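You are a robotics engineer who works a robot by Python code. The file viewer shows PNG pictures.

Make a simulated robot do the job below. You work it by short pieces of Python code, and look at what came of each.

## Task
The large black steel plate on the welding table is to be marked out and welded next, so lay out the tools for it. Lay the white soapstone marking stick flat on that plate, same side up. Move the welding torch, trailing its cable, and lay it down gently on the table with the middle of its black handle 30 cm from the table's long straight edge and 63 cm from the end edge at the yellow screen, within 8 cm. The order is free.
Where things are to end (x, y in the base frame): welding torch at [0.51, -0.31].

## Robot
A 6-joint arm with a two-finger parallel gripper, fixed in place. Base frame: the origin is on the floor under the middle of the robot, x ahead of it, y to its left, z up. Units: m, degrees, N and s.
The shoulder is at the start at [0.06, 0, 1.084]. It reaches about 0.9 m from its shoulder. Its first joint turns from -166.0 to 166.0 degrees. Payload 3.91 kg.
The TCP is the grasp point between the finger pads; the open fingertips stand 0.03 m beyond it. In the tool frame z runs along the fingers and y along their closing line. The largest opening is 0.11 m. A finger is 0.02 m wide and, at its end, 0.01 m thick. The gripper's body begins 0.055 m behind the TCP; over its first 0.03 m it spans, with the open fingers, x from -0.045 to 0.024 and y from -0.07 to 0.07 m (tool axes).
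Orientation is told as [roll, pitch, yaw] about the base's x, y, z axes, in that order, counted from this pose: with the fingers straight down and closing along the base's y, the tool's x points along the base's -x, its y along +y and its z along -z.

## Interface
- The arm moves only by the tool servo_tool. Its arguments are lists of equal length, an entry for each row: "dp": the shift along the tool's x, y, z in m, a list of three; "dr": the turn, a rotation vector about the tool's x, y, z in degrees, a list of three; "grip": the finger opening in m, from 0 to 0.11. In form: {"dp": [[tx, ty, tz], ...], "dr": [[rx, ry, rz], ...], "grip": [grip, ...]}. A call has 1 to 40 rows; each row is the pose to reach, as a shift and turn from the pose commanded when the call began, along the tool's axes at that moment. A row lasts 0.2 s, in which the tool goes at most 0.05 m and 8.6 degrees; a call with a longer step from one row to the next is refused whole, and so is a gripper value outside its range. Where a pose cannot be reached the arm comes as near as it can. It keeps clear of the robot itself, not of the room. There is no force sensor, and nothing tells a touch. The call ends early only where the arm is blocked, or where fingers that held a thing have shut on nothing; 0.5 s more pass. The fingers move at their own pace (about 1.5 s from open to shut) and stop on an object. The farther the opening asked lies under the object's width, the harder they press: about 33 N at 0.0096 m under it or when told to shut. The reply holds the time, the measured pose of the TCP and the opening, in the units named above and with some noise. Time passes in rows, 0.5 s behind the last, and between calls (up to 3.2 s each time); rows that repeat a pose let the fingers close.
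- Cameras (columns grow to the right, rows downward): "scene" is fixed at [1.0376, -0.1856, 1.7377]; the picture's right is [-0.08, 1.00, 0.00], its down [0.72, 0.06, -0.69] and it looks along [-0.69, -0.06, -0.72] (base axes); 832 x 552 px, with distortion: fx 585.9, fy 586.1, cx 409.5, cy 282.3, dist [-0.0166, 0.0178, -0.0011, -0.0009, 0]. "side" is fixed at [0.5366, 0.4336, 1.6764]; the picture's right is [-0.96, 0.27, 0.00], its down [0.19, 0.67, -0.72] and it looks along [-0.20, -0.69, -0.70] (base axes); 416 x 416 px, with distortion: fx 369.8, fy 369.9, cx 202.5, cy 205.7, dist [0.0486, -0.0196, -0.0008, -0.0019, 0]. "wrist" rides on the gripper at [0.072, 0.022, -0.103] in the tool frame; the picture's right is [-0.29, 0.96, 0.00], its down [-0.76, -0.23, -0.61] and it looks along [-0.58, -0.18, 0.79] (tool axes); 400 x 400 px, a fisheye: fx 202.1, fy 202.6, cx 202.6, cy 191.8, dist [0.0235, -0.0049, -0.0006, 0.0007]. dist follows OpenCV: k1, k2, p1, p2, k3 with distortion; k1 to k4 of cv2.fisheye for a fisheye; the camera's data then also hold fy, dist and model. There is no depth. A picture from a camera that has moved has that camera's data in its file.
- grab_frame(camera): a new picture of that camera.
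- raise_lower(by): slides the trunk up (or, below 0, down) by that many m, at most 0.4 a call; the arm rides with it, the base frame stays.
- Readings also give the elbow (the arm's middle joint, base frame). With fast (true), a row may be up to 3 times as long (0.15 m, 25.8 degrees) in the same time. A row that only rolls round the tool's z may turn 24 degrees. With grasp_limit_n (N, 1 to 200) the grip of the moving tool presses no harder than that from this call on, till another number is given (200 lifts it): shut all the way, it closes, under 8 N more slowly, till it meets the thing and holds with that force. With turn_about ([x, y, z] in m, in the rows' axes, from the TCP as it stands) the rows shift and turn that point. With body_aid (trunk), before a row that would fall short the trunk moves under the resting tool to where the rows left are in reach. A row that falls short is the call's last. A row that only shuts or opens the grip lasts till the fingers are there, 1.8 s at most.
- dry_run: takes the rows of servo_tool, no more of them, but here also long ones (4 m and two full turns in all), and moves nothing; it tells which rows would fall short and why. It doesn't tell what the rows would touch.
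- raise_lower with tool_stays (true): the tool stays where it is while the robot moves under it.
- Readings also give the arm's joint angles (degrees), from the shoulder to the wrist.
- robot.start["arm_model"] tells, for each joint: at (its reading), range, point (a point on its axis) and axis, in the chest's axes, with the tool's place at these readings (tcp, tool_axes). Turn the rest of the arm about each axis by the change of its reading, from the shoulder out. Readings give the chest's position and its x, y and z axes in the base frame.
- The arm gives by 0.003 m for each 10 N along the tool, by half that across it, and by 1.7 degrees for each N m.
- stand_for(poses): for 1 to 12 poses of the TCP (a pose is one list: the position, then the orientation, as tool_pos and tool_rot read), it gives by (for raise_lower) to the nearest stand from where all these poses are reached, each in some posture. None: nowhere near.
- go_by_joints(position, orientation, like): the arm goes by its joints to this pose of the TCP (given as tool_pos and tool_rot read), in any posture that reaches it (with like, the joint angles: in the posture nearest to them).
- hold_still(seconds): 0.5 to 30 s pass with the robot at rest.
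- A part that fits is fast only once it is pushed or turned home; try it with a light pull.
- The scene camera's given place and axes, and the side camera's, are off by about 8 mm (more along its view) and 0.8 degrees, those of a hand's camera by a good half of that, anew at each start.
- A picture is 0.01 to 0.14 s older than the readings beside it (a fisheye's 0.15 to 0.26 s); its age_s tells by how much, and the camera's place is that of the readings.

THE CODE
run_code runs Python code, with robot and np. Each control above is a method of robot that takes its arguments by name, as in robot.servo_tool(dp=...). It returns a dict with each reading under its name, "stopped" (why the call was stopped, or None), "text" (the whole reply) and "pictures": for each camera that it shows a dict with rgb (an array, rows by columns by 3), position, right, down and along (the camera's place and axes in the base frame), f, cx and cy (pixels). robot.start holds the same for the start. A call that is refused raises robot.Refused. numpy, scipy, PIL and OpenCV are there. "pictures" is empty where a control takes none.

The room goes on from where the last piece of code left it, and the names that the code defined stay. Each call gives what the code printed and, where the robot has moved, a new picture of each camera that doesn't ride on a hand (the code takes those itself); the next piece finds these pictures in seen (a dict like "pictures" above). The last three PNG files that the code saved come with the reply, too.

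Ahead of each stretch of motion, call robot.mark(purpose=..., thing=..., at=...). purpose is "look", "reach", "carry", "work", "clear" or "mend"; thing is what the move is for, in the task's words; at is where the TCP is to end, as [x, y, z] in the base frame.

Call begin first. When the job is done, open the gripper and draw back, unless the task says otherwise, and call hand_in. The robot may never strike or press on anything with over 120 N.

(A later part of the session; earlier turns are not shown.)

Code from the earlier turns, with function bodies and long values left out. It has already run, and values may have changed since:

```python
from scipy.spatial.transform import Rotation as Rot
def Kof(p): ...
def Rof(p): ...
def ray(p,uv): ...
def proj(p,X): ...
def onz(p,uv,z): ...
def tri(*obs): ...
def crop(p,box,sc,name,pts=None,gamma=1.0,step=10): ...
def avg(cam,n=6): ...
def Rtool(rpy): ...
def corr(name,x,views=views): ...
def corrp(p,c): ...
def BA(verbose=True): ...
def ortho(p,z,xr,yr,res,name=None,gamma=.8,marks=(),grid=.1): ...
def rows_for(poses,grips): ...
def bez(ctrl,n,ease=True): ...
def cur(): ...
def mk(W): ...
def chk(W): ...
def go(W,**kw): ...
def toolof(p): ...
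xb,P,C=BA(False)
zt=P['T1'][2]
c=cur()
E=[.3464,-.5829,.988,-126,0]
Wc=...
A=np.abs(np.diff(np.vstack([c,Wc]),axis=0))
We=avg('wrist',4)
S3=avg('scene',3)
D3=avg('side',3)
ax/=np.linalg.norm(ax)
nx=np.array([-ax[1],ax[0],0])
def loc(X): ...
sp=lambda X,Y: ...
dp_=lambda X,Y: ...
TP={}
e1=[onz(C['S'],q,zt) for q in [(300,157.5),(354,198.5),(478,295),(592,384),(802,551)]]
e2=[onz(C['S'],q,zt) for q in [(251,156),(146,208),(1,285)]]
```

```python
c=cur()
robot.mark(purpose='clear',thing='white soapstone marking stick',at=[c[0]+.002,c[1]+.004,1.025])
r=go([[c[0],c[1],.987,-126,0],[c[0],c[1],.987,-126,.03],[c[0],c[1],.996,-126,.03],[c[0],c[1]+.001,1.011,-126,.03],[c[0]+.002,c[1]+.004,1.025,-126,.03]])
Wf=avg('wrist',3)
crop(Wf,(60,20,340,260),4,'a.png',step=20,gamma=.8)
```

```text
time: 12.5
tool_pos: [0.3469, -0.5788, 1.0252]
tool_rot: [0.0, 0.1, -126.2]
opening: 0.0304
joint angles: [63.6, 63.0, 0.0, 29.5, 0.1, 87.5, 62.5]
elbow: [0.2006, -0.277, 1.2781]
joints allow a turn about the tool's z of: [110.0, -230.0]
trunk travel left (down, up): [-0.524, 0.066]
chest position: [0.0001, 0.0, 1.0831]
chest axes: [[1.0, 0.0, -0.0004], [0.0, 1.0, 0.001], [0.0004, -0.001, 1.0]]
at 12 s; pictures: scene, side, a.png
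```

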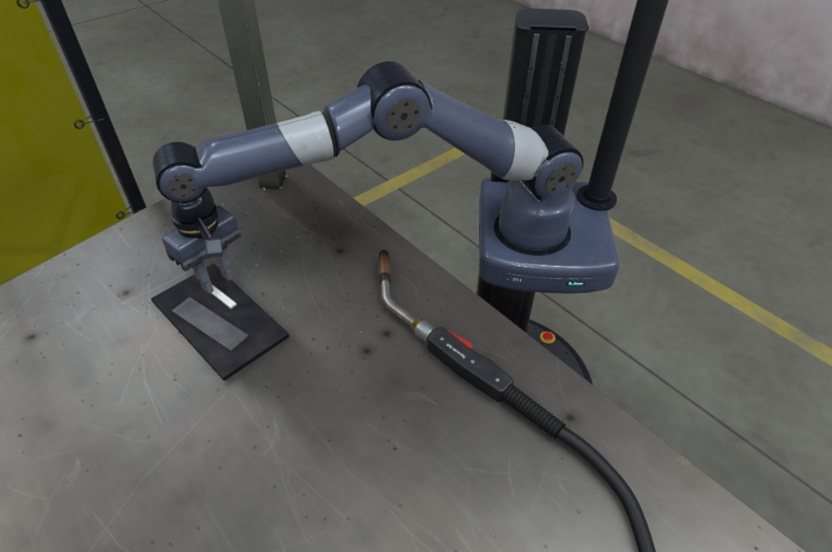

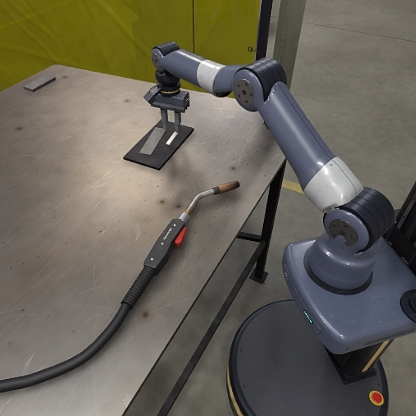

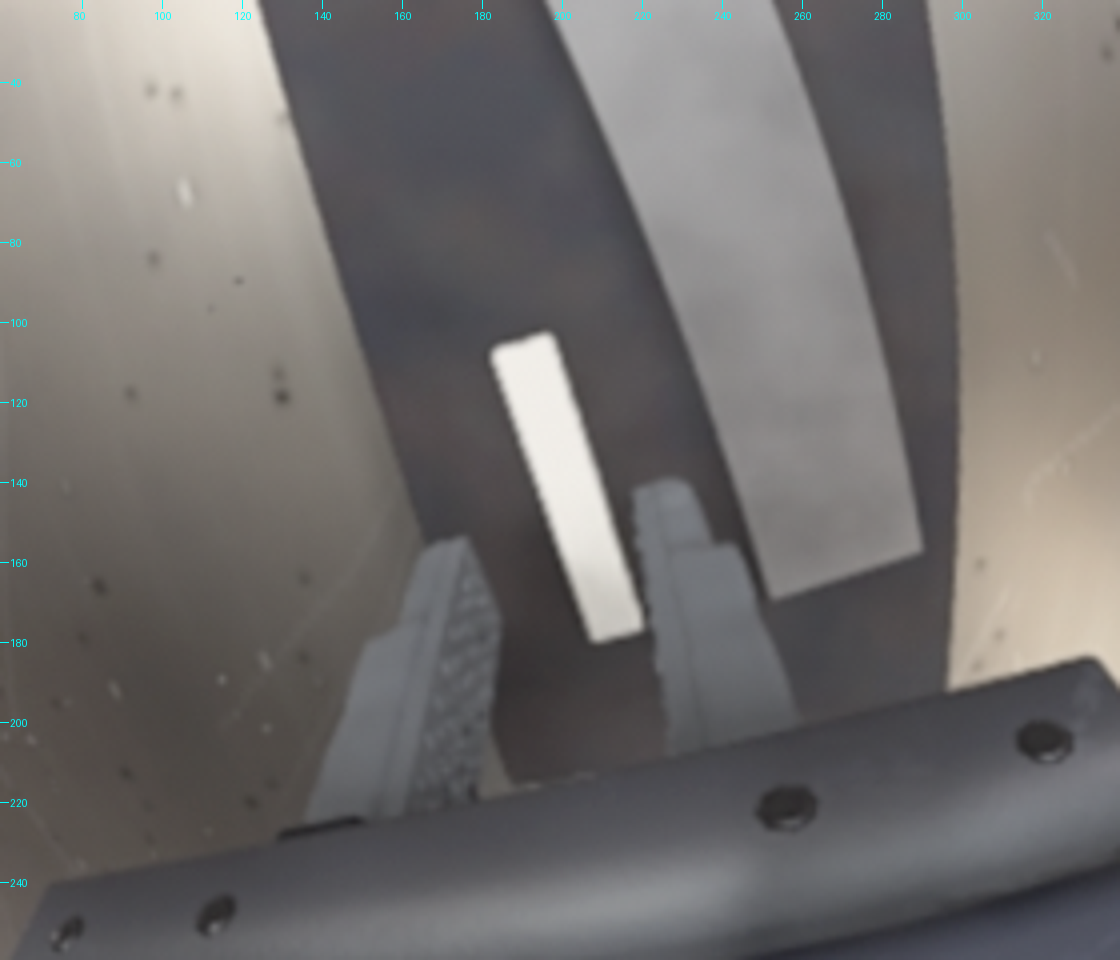

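```python
GT=P['H2']-.019*ax-.003*nx;print(GT)
c=cur();E=[GT[0],GT[1],.984,-126,.075]
Wt=bez([c,[c[0]+.015,c[1]+.05,1.08,-126,.05],[E[0]-.015,E[1]-.05,1.085,-126,.075],[E[0],E[1],1.09,-126,.075],[E[0],E[1],1.08,-126,.075],E],20)
print(Wt)
robot.mark(purpose='reach',thing='welding torch',at=E[:3])
r=go(Wt)
Wg=avg('wrist',3);S4=avg('scene',2);D4=avg('side',2)
crop(Wg,(0,0,400,400),3,'a.png',step=20,gamma=.8)
crop(S4,(360,235,590,450),4,'b.png',gamma=.7)
crop(D4,(105,160,255,330),6,'c.png',gamma=.8)
```

```text
[ 0.4819 -0.1151  0.9826]
[[   0.3491   -0.5765    1.0274 -126.        0.0309]
 [   0.3515   -0.5683    1.0331 -126.        0.0331]
 [   0.3558   -0.5535    1.0399 -126.        0.0362]
 [   0.3619   -0.5324    1.0469 -126.        0.0396]
 [   0.3696   -0.5057    1.0534 -126.        0.0433]
 [   0.3787   -0.474     1.0593 -126.        0.0471]
 [   0.389    -0.4382    1.0647 -126.        0.0509]
 [   0.4001   -0.3994    1.0693 -126.        0.0547]
 [   0.4119   -0.3584    1.0733 -126.        0.0584]
 [   0.424    -0.3162    1.0765 -126.        0.0619]
 [   0.4361   -0.2741    1.0788 -126.        0.0651]
 [   0.4479   -0.2329    1.08   -126.        0.0681]
 [   0.4591   -0.1938    1.0795 -126.        0.0707]
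 [   0.4695   -0.1579    1.0756 -126.        0.0729]
 [   0.4779   -0.1286    1.0629 -126.        0.0745]
 [   0.4813   -0.1171    1.0375 -126.        0.0749]
 [   0.4818   -0.1154    1.0146 -126.        0.075 ]
 [   0.4818   -0.1152    0.9977 -126.        0.075 ]
 [   0.4819   -0.1151    0.9875 -126.        0.075 ]
 [   0.4819   -0.1151    0.984  -126.        0.075 ]]
time: 17.4
tool_pos: [0.4823, -0.1142, 0.9833]
tool_rot: [0.3, 0.0, -125.8]
opening: 0.0735
joint angles: [15.3, 33.4, 0.0, 91.1, -0.1, 55.3, 110.5]
elbow: [0.2306, -0.0462, 1.408]
joints allow a turn about the tool's z of: [60.0, -280.0]
trunk travel left (down, up): [-0.524, 0.066]
chest position: [0.0011, 0.0002, 1.084]
chest axes: [[1.0, 0.0, -0.0007], [0.0, 1.0, -0.0001], [0.0007, 0.0001, 1.0]]
at 17 s; pictures: scene, side, a.png, b.png, c.png
```

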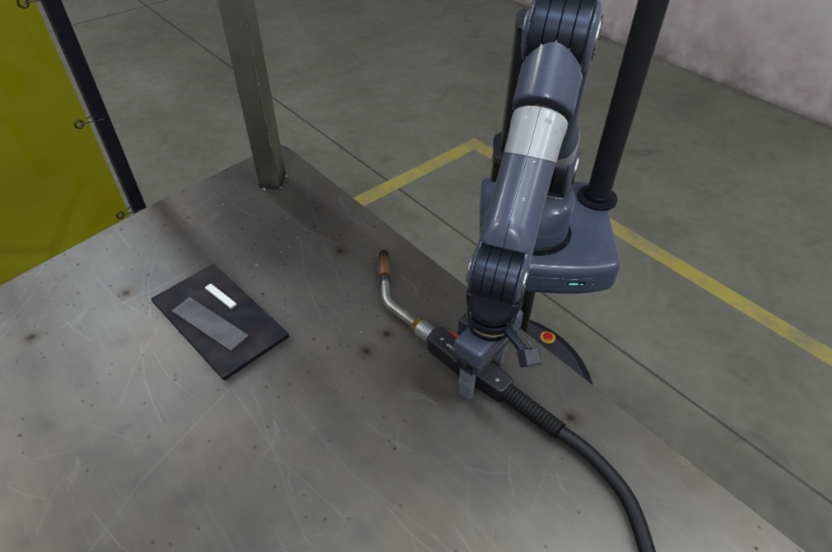

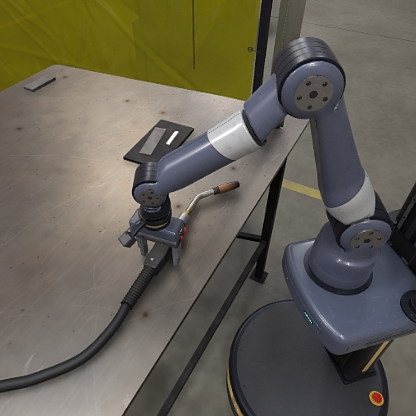

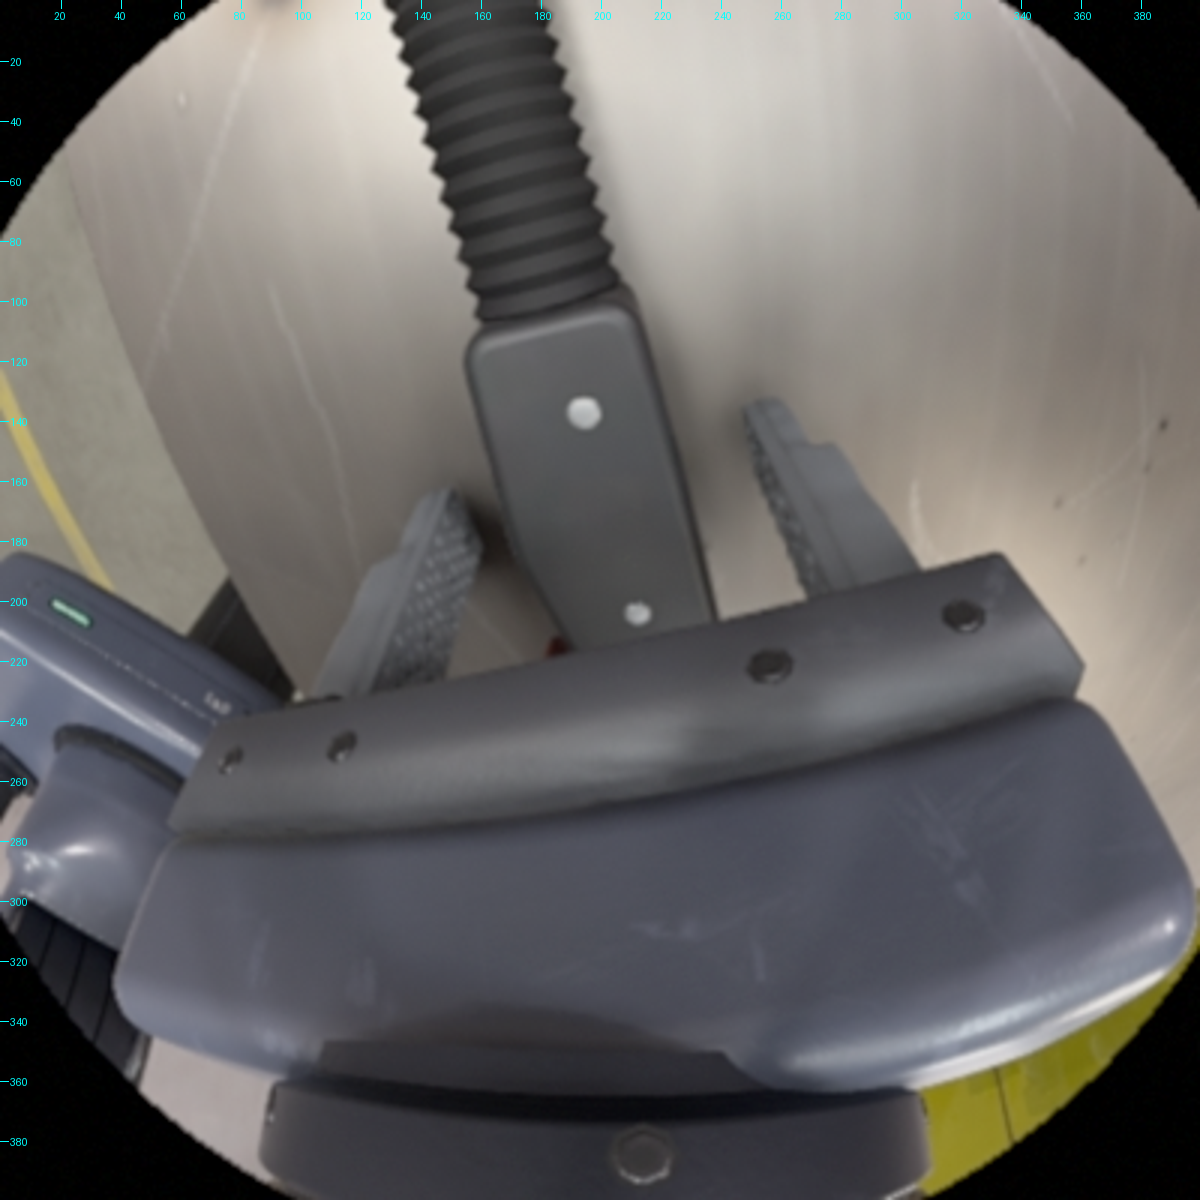

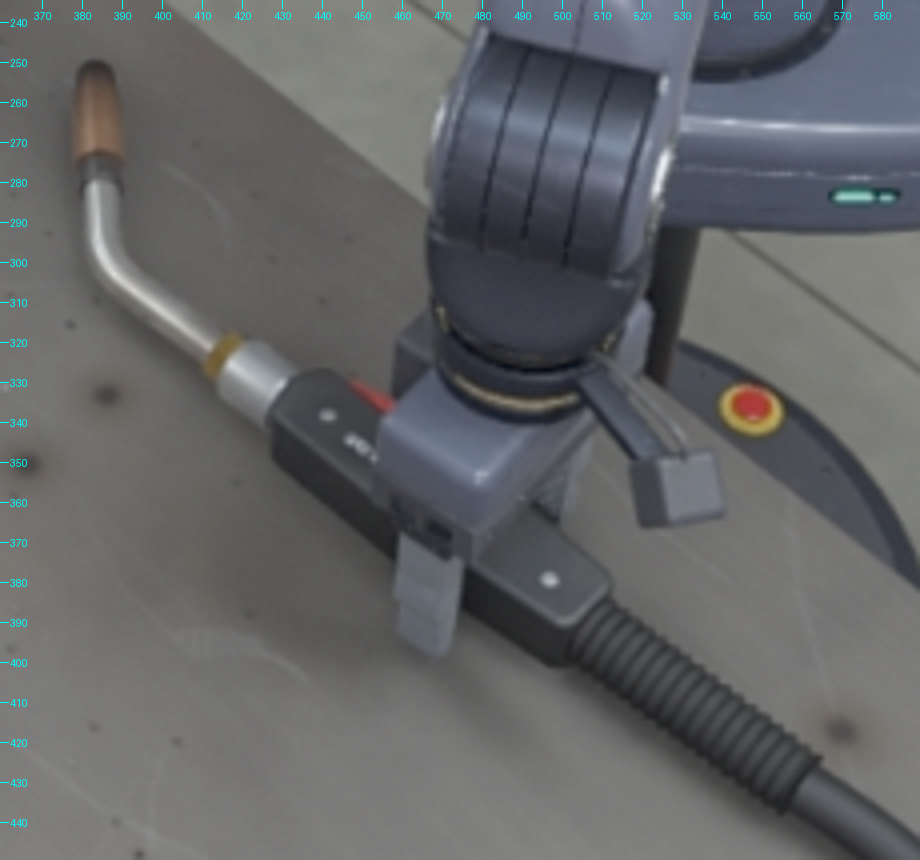

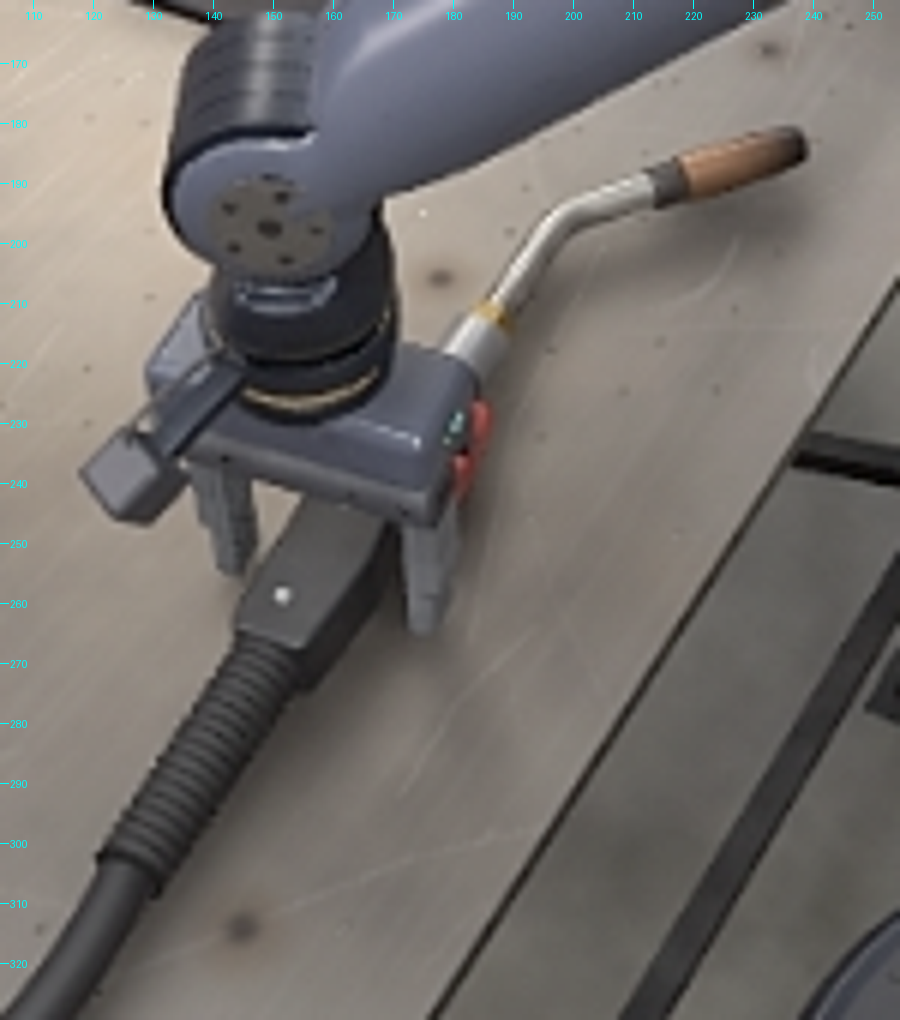

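```python
c=cur()
r=go([[*c[:4],0.]],grasp_limit_n=200)
Wh=avg('wrist',3);Ch=corrp(Wh,xb[12:18]);th,Rh=toolof(Wh);print(th)
crop(Wh,(60,0,340,260),4,'a.png',step=20,gamma=.8)
# plan of the end pose
M0=P['H2']+.009*ax-.003*nx
dyaw=-14;Rz=Rot.from_euler('z',dyaw,degrees=True).as_matrix()
Mg=np.array([.51,-.312,M0[2]]);TG=Mg+Rz@(GT-M0);print(TG)
line=np.array([Mg+Rz@(TP[k]-M0) for k in ['boot','brass','bend','collar','nozzle']])
Sx=corrp(S4,xb[:6])
ortho(Sx,zt+.008,(0,.9),(-.8,.2),.001,'b.png',marks=[line,Mg,TG]);
```

```text
time: 18.7
tool_pos: [0.4826, -0.1139, 0.9835]
tool_rot: [0.2, -0.1, -126.0]
opening: 0.0407
joint angles: [15.2, 33.4, 0.0, 91.0, -0.1, 55.4, 110.9]
elbow: [0.2292, -0.0431, 1.4013]
joints allow a turn about the tool's z of: [60.0, -280.0]
trunk travel left (down, up): [-0.524, 0.066]
chest position: [0.0012, 0.0003, 1.0841]
chest axes: [[1.0, 0.0, -0.0007], [0.0, 1.0, -0.0002], [0.0007, 0.0002, 1.0]]
[ 0.4826 -0.1146  0.984 ]
[ 0.5326 -0.2954  0.9826]
at 19 s; pictures: scene, side, a.png, b.png
```

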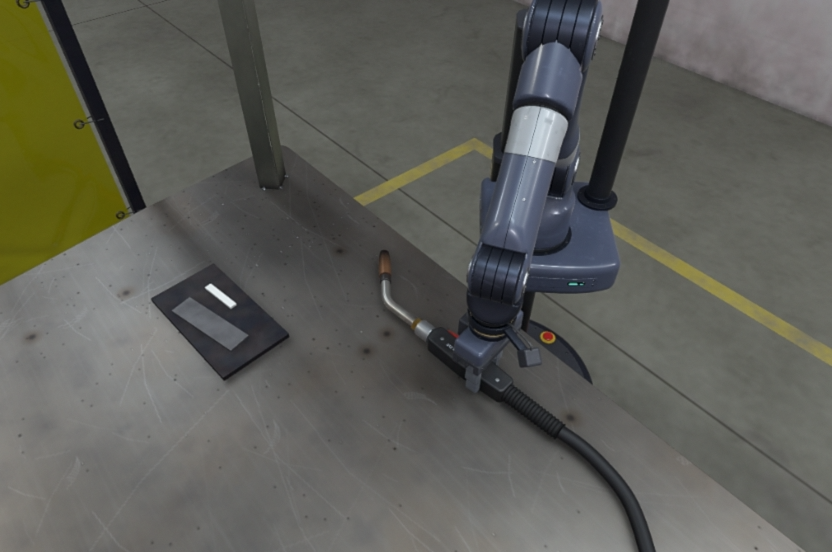

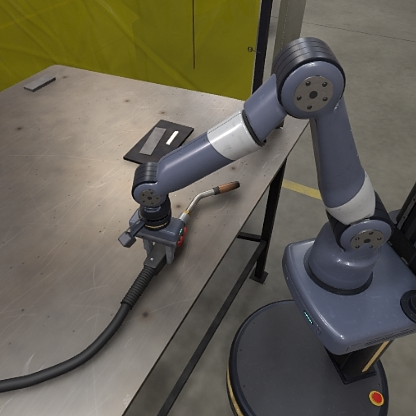

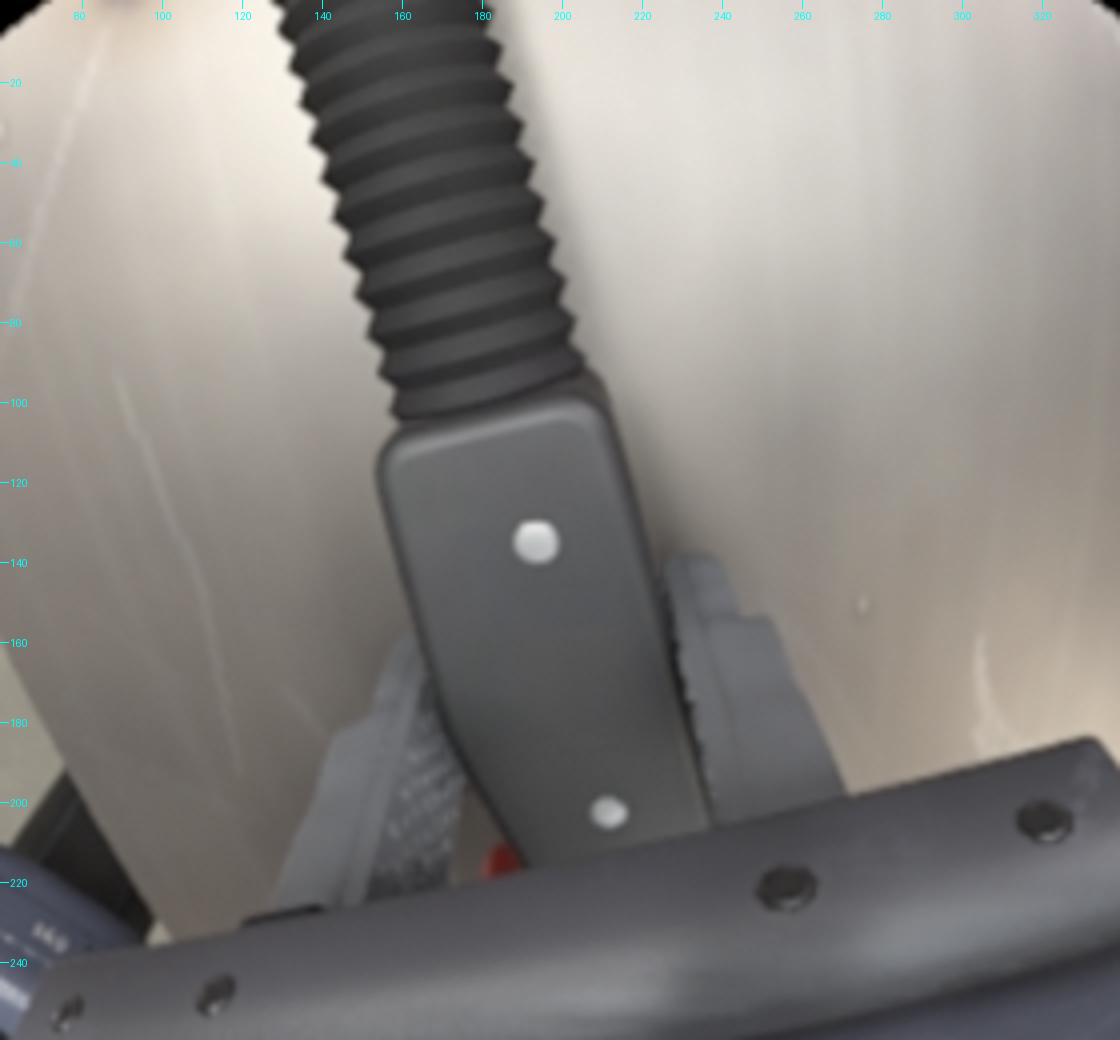

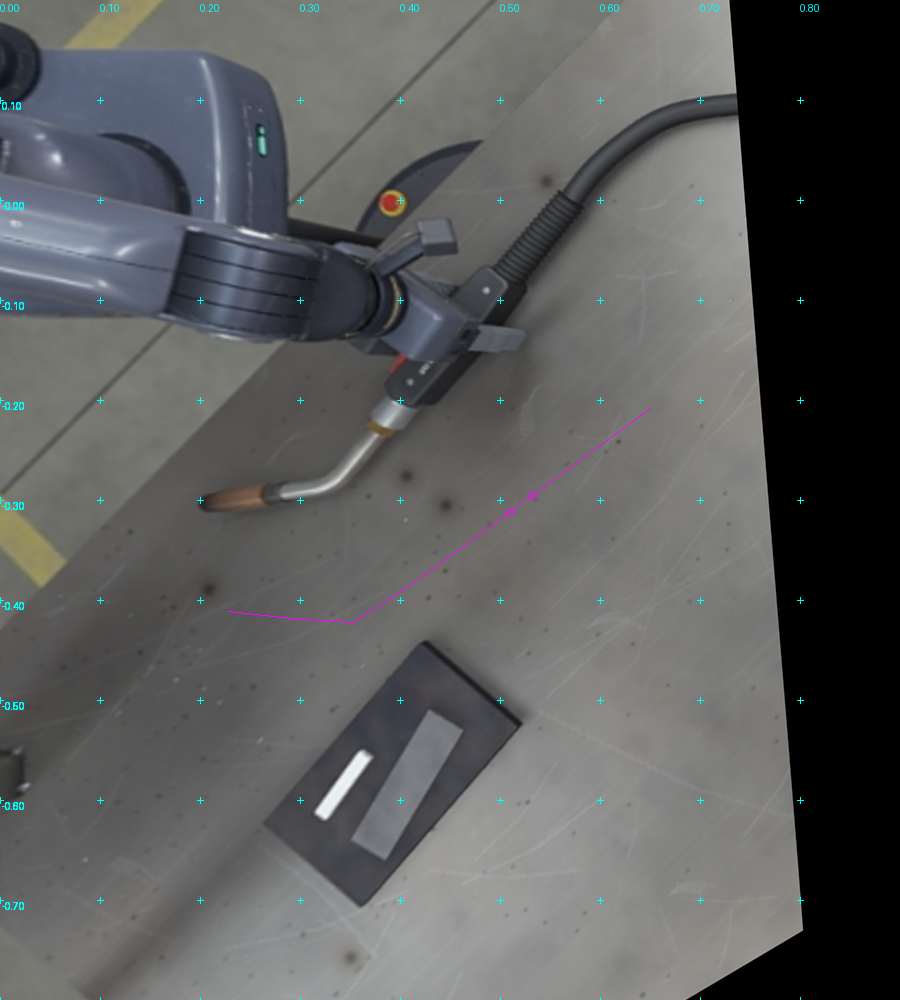

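```python
c=cur();E=[TG[0],TG[1],1.003,-140,0]
Wm=bez([c,[c[0],c[1],1.03,-126,0],[c[0]+.003,c[1]-.012,1.035,-128,0],[E[0]-.003,E[1]+.012,1.035,-140,0],[E[0],E[1],1.025,-140,0],E],18)
robot.mark(purpose='carry',thing='welding torch',at=[TG[0],TG[1],.984])
r=go(Wm)
Wi=avg('wrist',3);S5=avg('scene',2);D5=avg('side',2)
crop(Wi,(60,0,340,260),4,'a.png',step=20,gamma=.8)
crop(S5,(250,210,560,520),3,'b.png',gamma=.7,step=20)
crop(D5,(0,120,260,400),4,'c.png',gamma=.8,step=20)
```

```text
time: 22.6
tool_pos: [0.5328, -0.2953, 1.0031]
tool_rot: [-0.1, 0.7, -139.9]
opening: 0.0407
joint angles: [32.4, 47.8, 0.0, 62.2, 0.7, 69.9, 107.3]
elbow: [0.2732, -0.1325, 1.3516]
joints allow a turn about the tool's z of: [60.0, -280.0]
trunk travel left (down, up): [-0.524, 0.066]
chest position: [0.0006, -0.0016, 1.0842]
chest axes: [[1.0, 0.0, -0.0013], [0.0, 1.0, 0.0004], [0.0013, -0.0004, 1.0]]
at 23 s; pictures: scene, side, a.png, b.png, c.png
```

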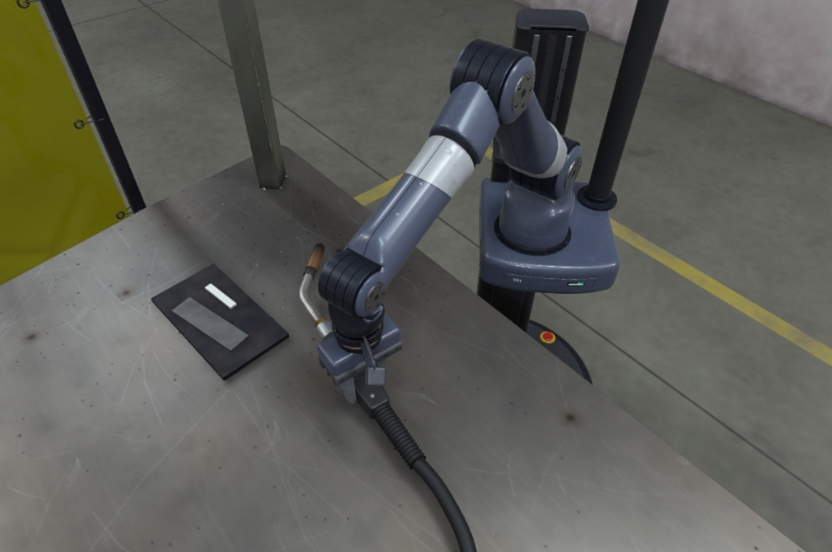

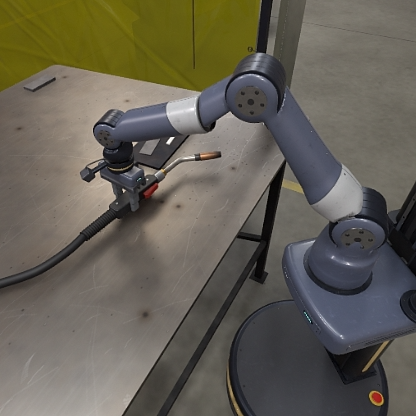

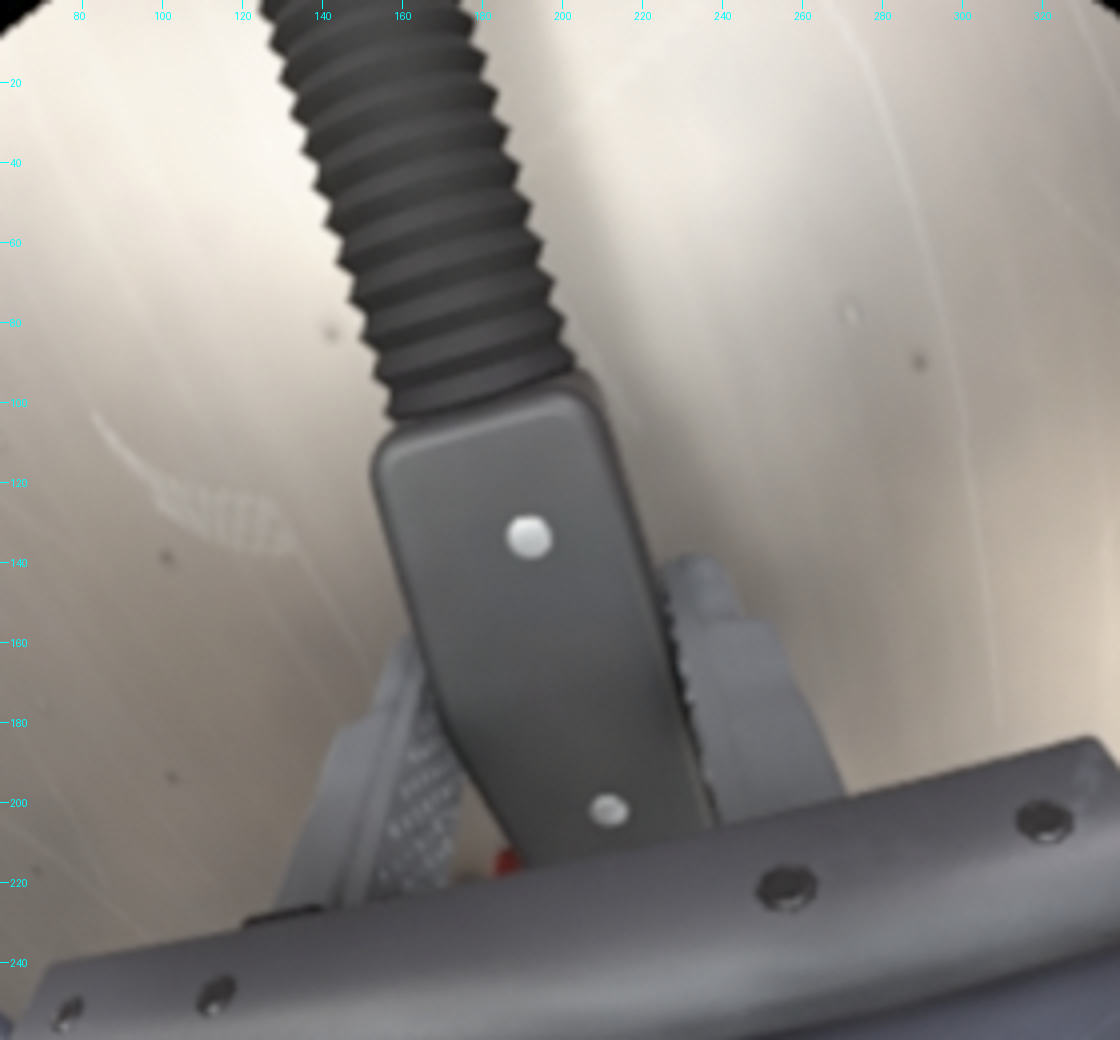

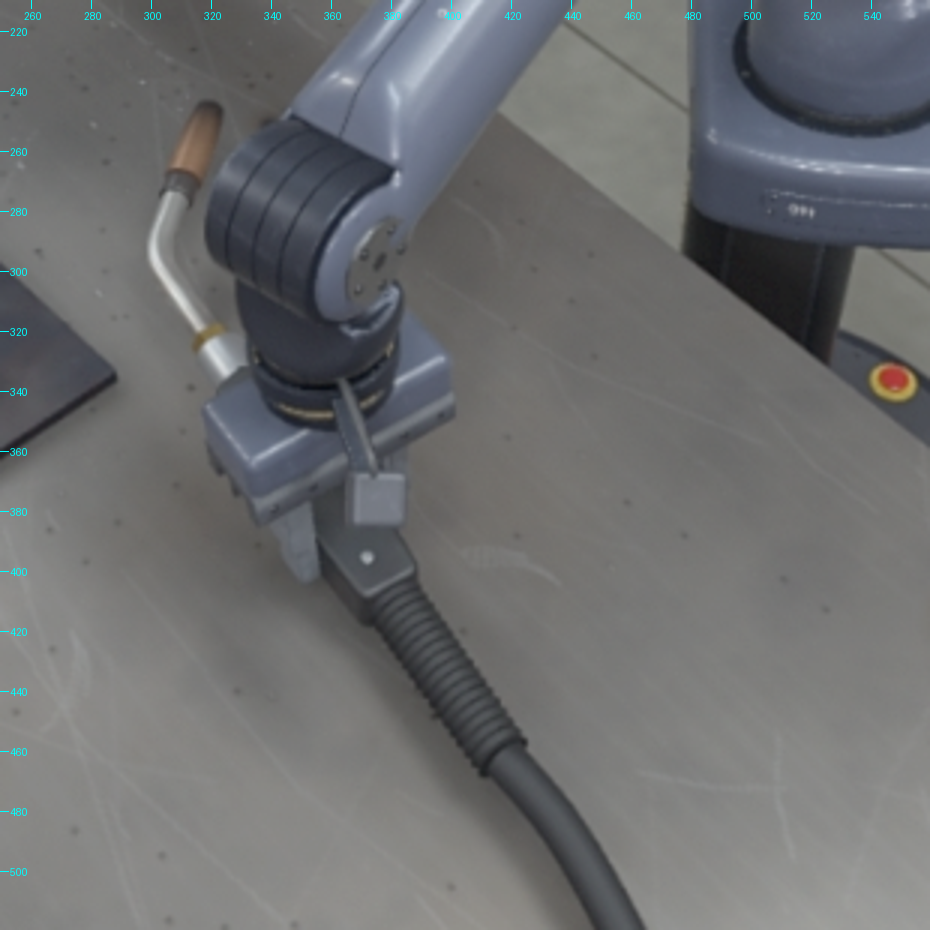

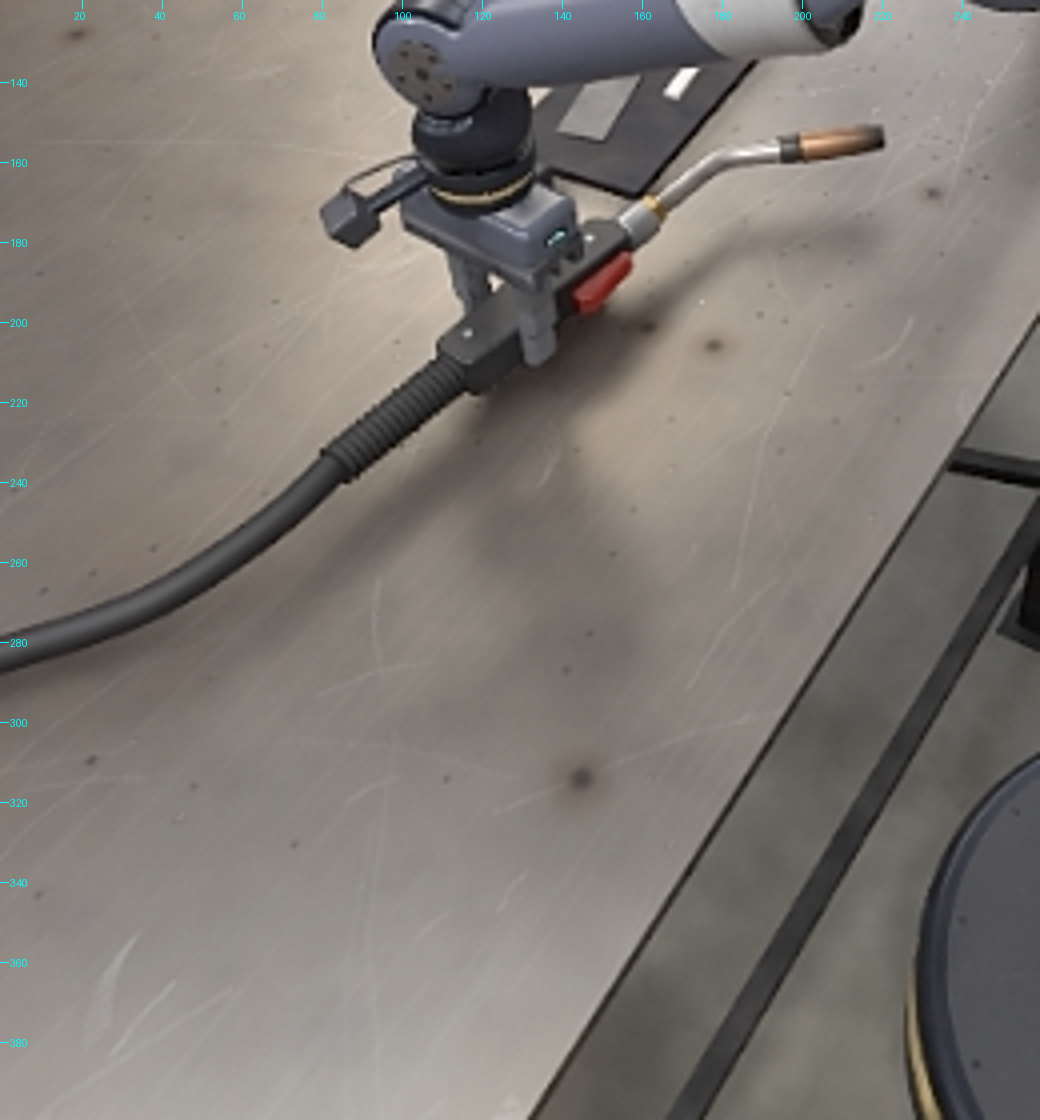

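```python
c=cur();E=[c[0],c[1],.983,-140,0]
r=go(bez([c,E],6))
Wj=avg('wrist',3);S6=avg('scene',2);D6=avg('side',2);print(toolof(Wj)[0])
crop(Wj,(60,0,340,260),4,'a.png',step=20,gamma=.8)
crop(S6,(250,210,560,520),3,'b.png',gamma=.7,step=20)
crop(D6,(0,120,260,400),4,'c.png',gamma=.8,step=20)
```

```text
time: 24.1
tool_pos: [0.5342, -0.2954, 0.9845]
tool_rot: [0.1, 0.3, -140.1]
opening: 0.0407
joint angles: [32.1, 49.2, 0.0, 63.0, 0.3, 67.5, 107.7]
elbow: [0.278, -0.1361, 1.3444]
joints allow a turn about the tool's z of: [60.0, -280.0]
trunk travel left (down, up): [-0.524, 0.066]
chest position: [0.0004, -0.0014, 1.0843]
chest axes: [[1.0, 0.0, -0.001], [0.0, 1.0, 0.0003], [0.001, -0.0003, 1.0]]
[ 0.534  -0.2954  0.9849]
at 24 s; pictures: scene, side, a.png, b.png, c.png
```

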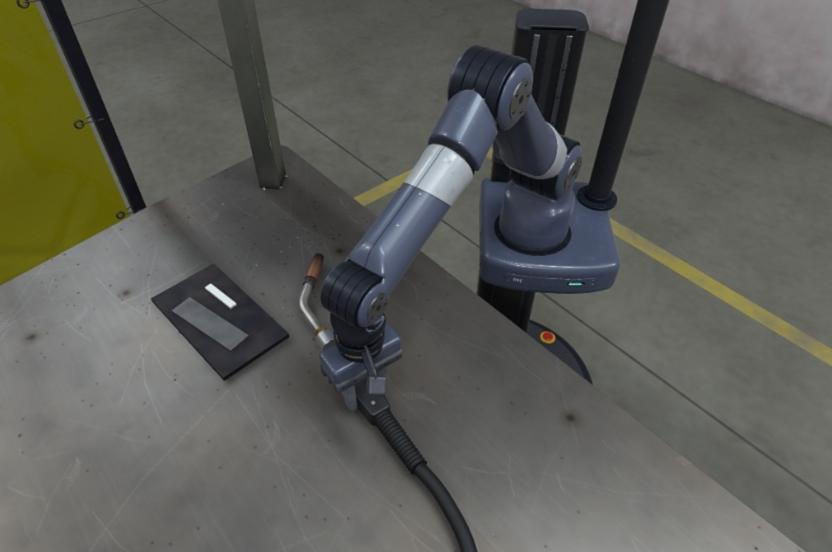

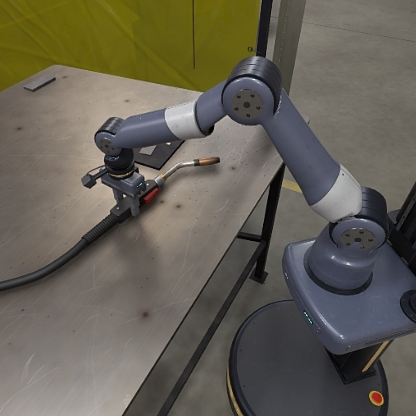

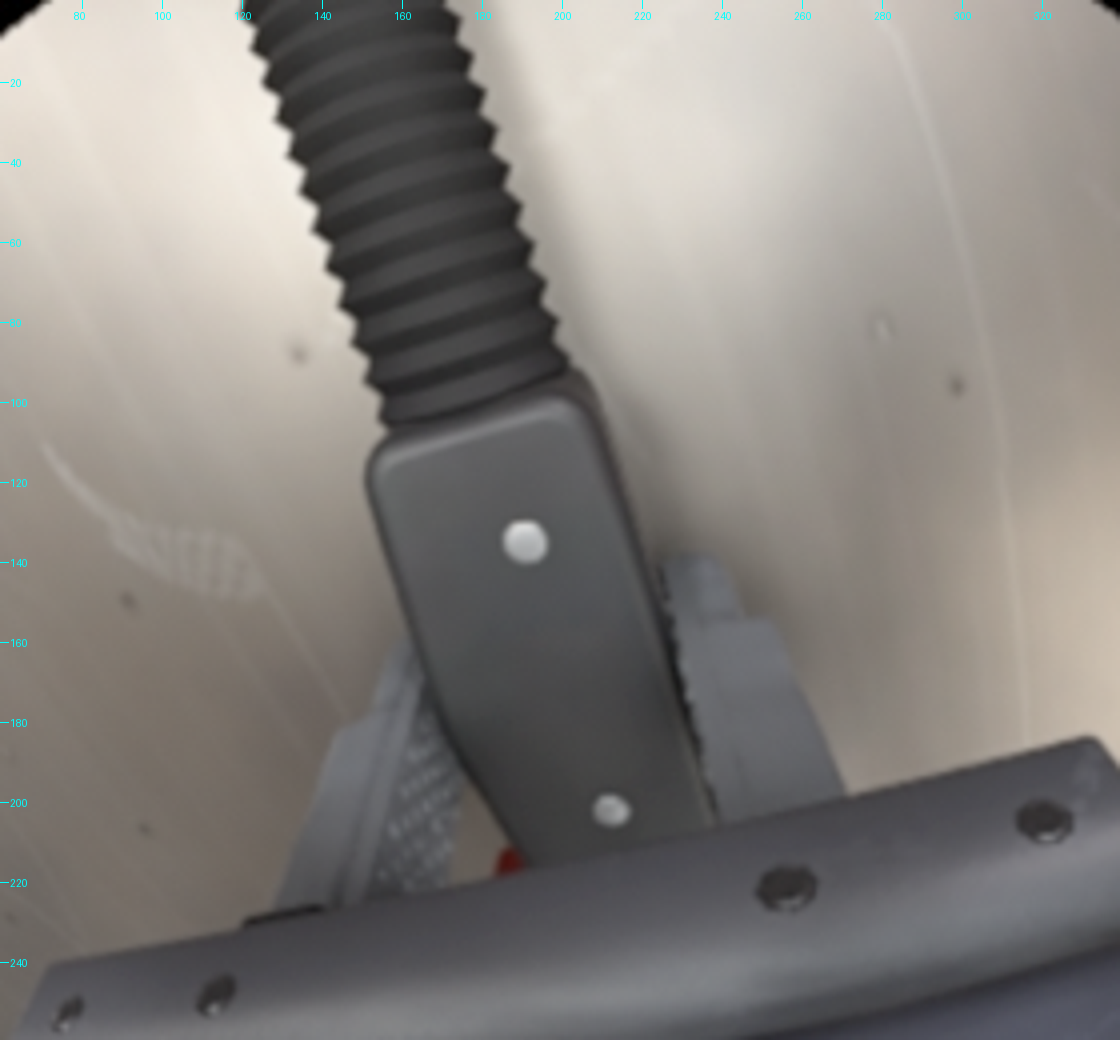

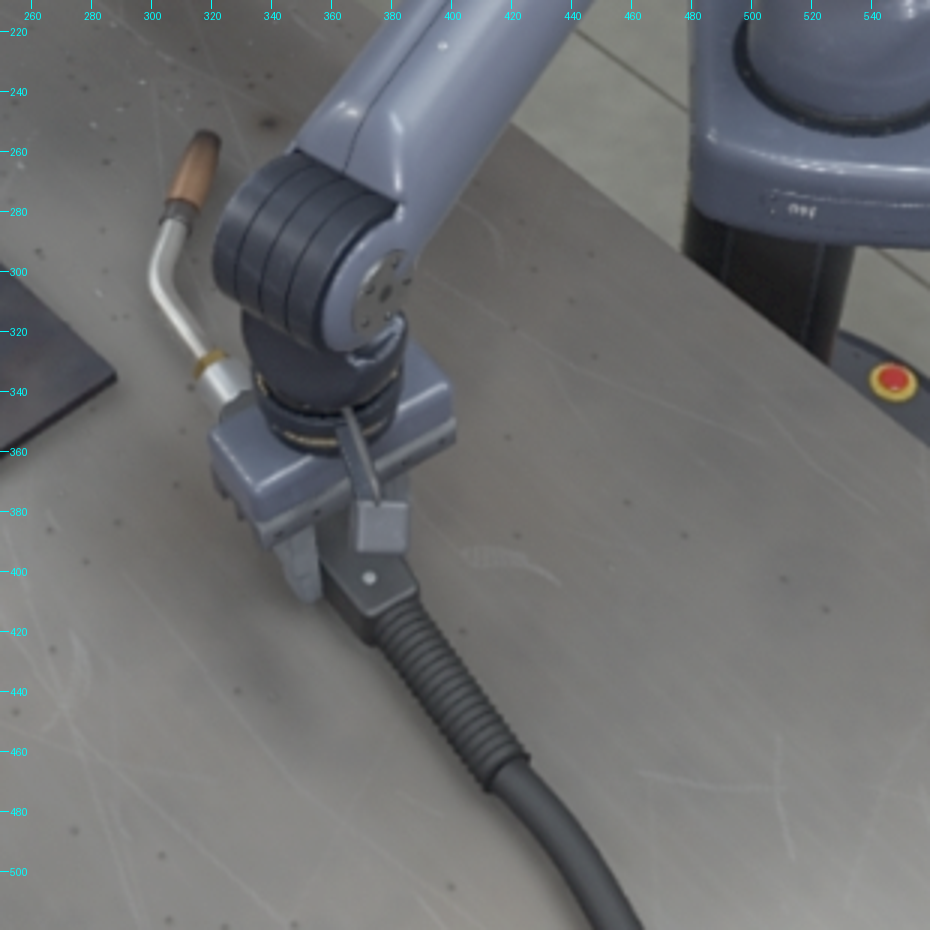

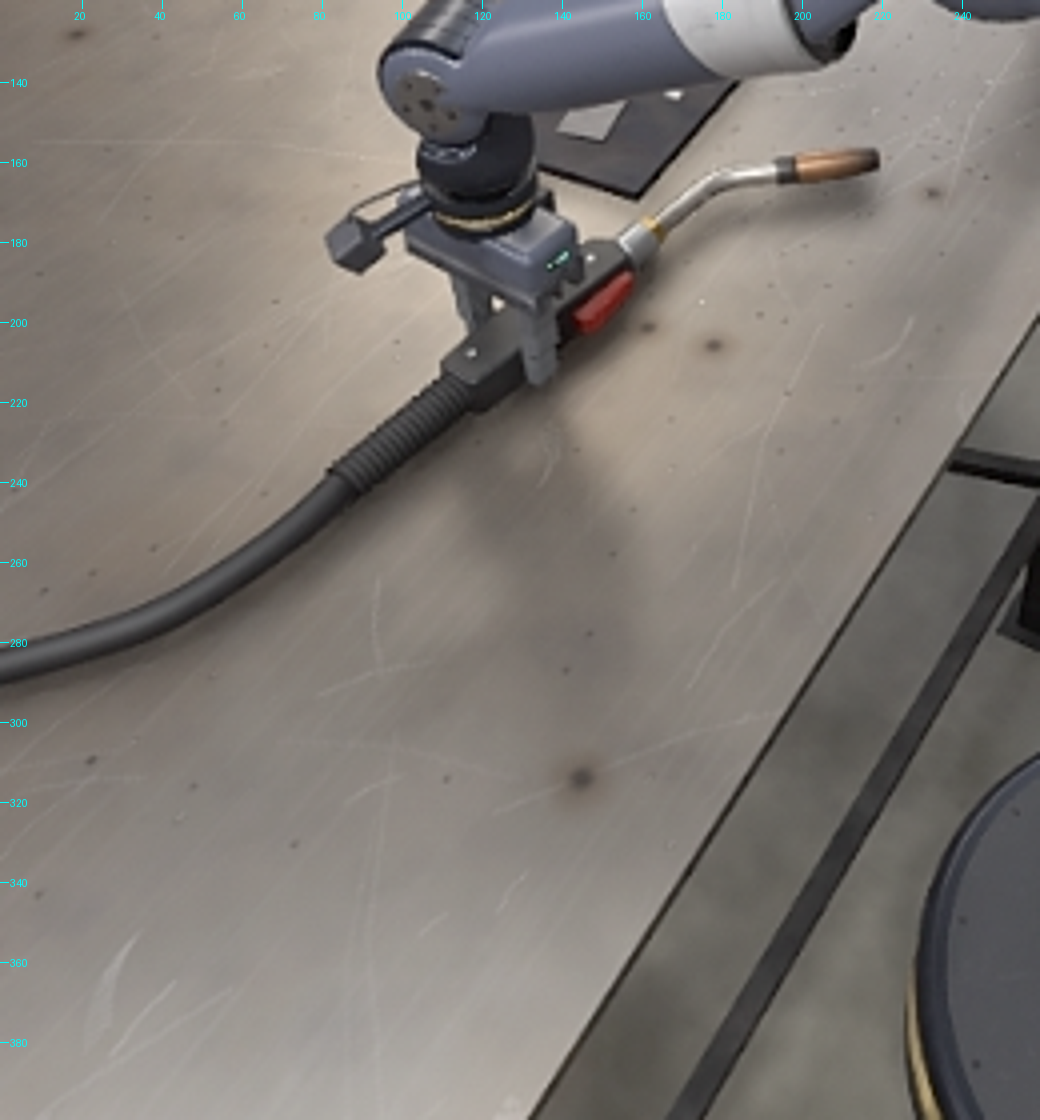

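```python
sp2=lambda X,Y:(250+X/3-.5,210+Y/3-.5)
dp2=lambda X,Y:(X/4-.5,120+Y/4-.5)
for nm,a,b in [('H3',sp2(369.5,577.5),dp2(471.5,353)),('brass',sp2(210,363),dp2(653,228)),('collar',sp2(182,207),dp2(795,168))]:
    print(nm,tri((C['S'],a),(C['D'],b)),(P.get(nm,TP.get(nm)))[2])
```

```text
H3 (array([ 0.5592, -0.2791,  0.9825]), [8.119677435862774e-05, 8.119677435873813e-05]) 0.9826364908144389
brass (array([ 0.4181, -0.3873,  0.9677]), [6.661499694545387e-05, 6.661499694559678e-05]) 0.9671393131703928
collar (array([ 0.3   , -0.4264,  0.9686]), [0.0005911197465800582, 0.0005911197465801032]) 0.967665915918593
at 24 s; pictures: none, as the robot has not moved
```

```python
c=cur();o=[*c[:4],.07];E=[c[0]-.04,c[1]+.04,1.16,-140,.11]
Wr=np.vstack([o,bez([o,[c[0],c[1],1.06,-140,.08],[c[0],c[1],1.12,-140,.10],E],8)])
robot.mark(purpose='clear',thing='welding torch',at=E[:3])
r=go(Wr)
Wk=avg('wrist',3);S7=avg('scene',3);D7=avg('side',3)
ortho(corrp(S7,xb[:6]),.9826,(.15,.8),(-.75,-.05),.0007,'a.png',marks=[(.51,-.31)])
crop(D7,(0,90,260,330),4,'b.png',gamma=.8,step=20)
crop(Wk,(0,0,400,400),2,'c.png',step=20,gamma=.8)
```

```text
time: 26.8
tool_pos: [0.4915, -0.2557, 1.1577]
tool_rot: [0.0, -0.1, -140.1]
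opening: 0.1086
joint angles: [30.6, 31.8, 0.0, 60.7, 0.0, 87.4, 109.4]
elbow: [0.2068, -0.0833, 1.4073]
joints allow a turn about the tool's z of: [60.0, -280.0]
trunk travel left (down, up): [-0.524, 0.066]
chest position: [0.0001, -0.0013, 1.0842]
chest axes: [[1.0, 0.0, -0.0007], [0.0, 1.0, 0.0001], [0.0007, -0.0001, 1.0]]
at 27 s; pictures: scene, side, a.png, b.png, c.png
```

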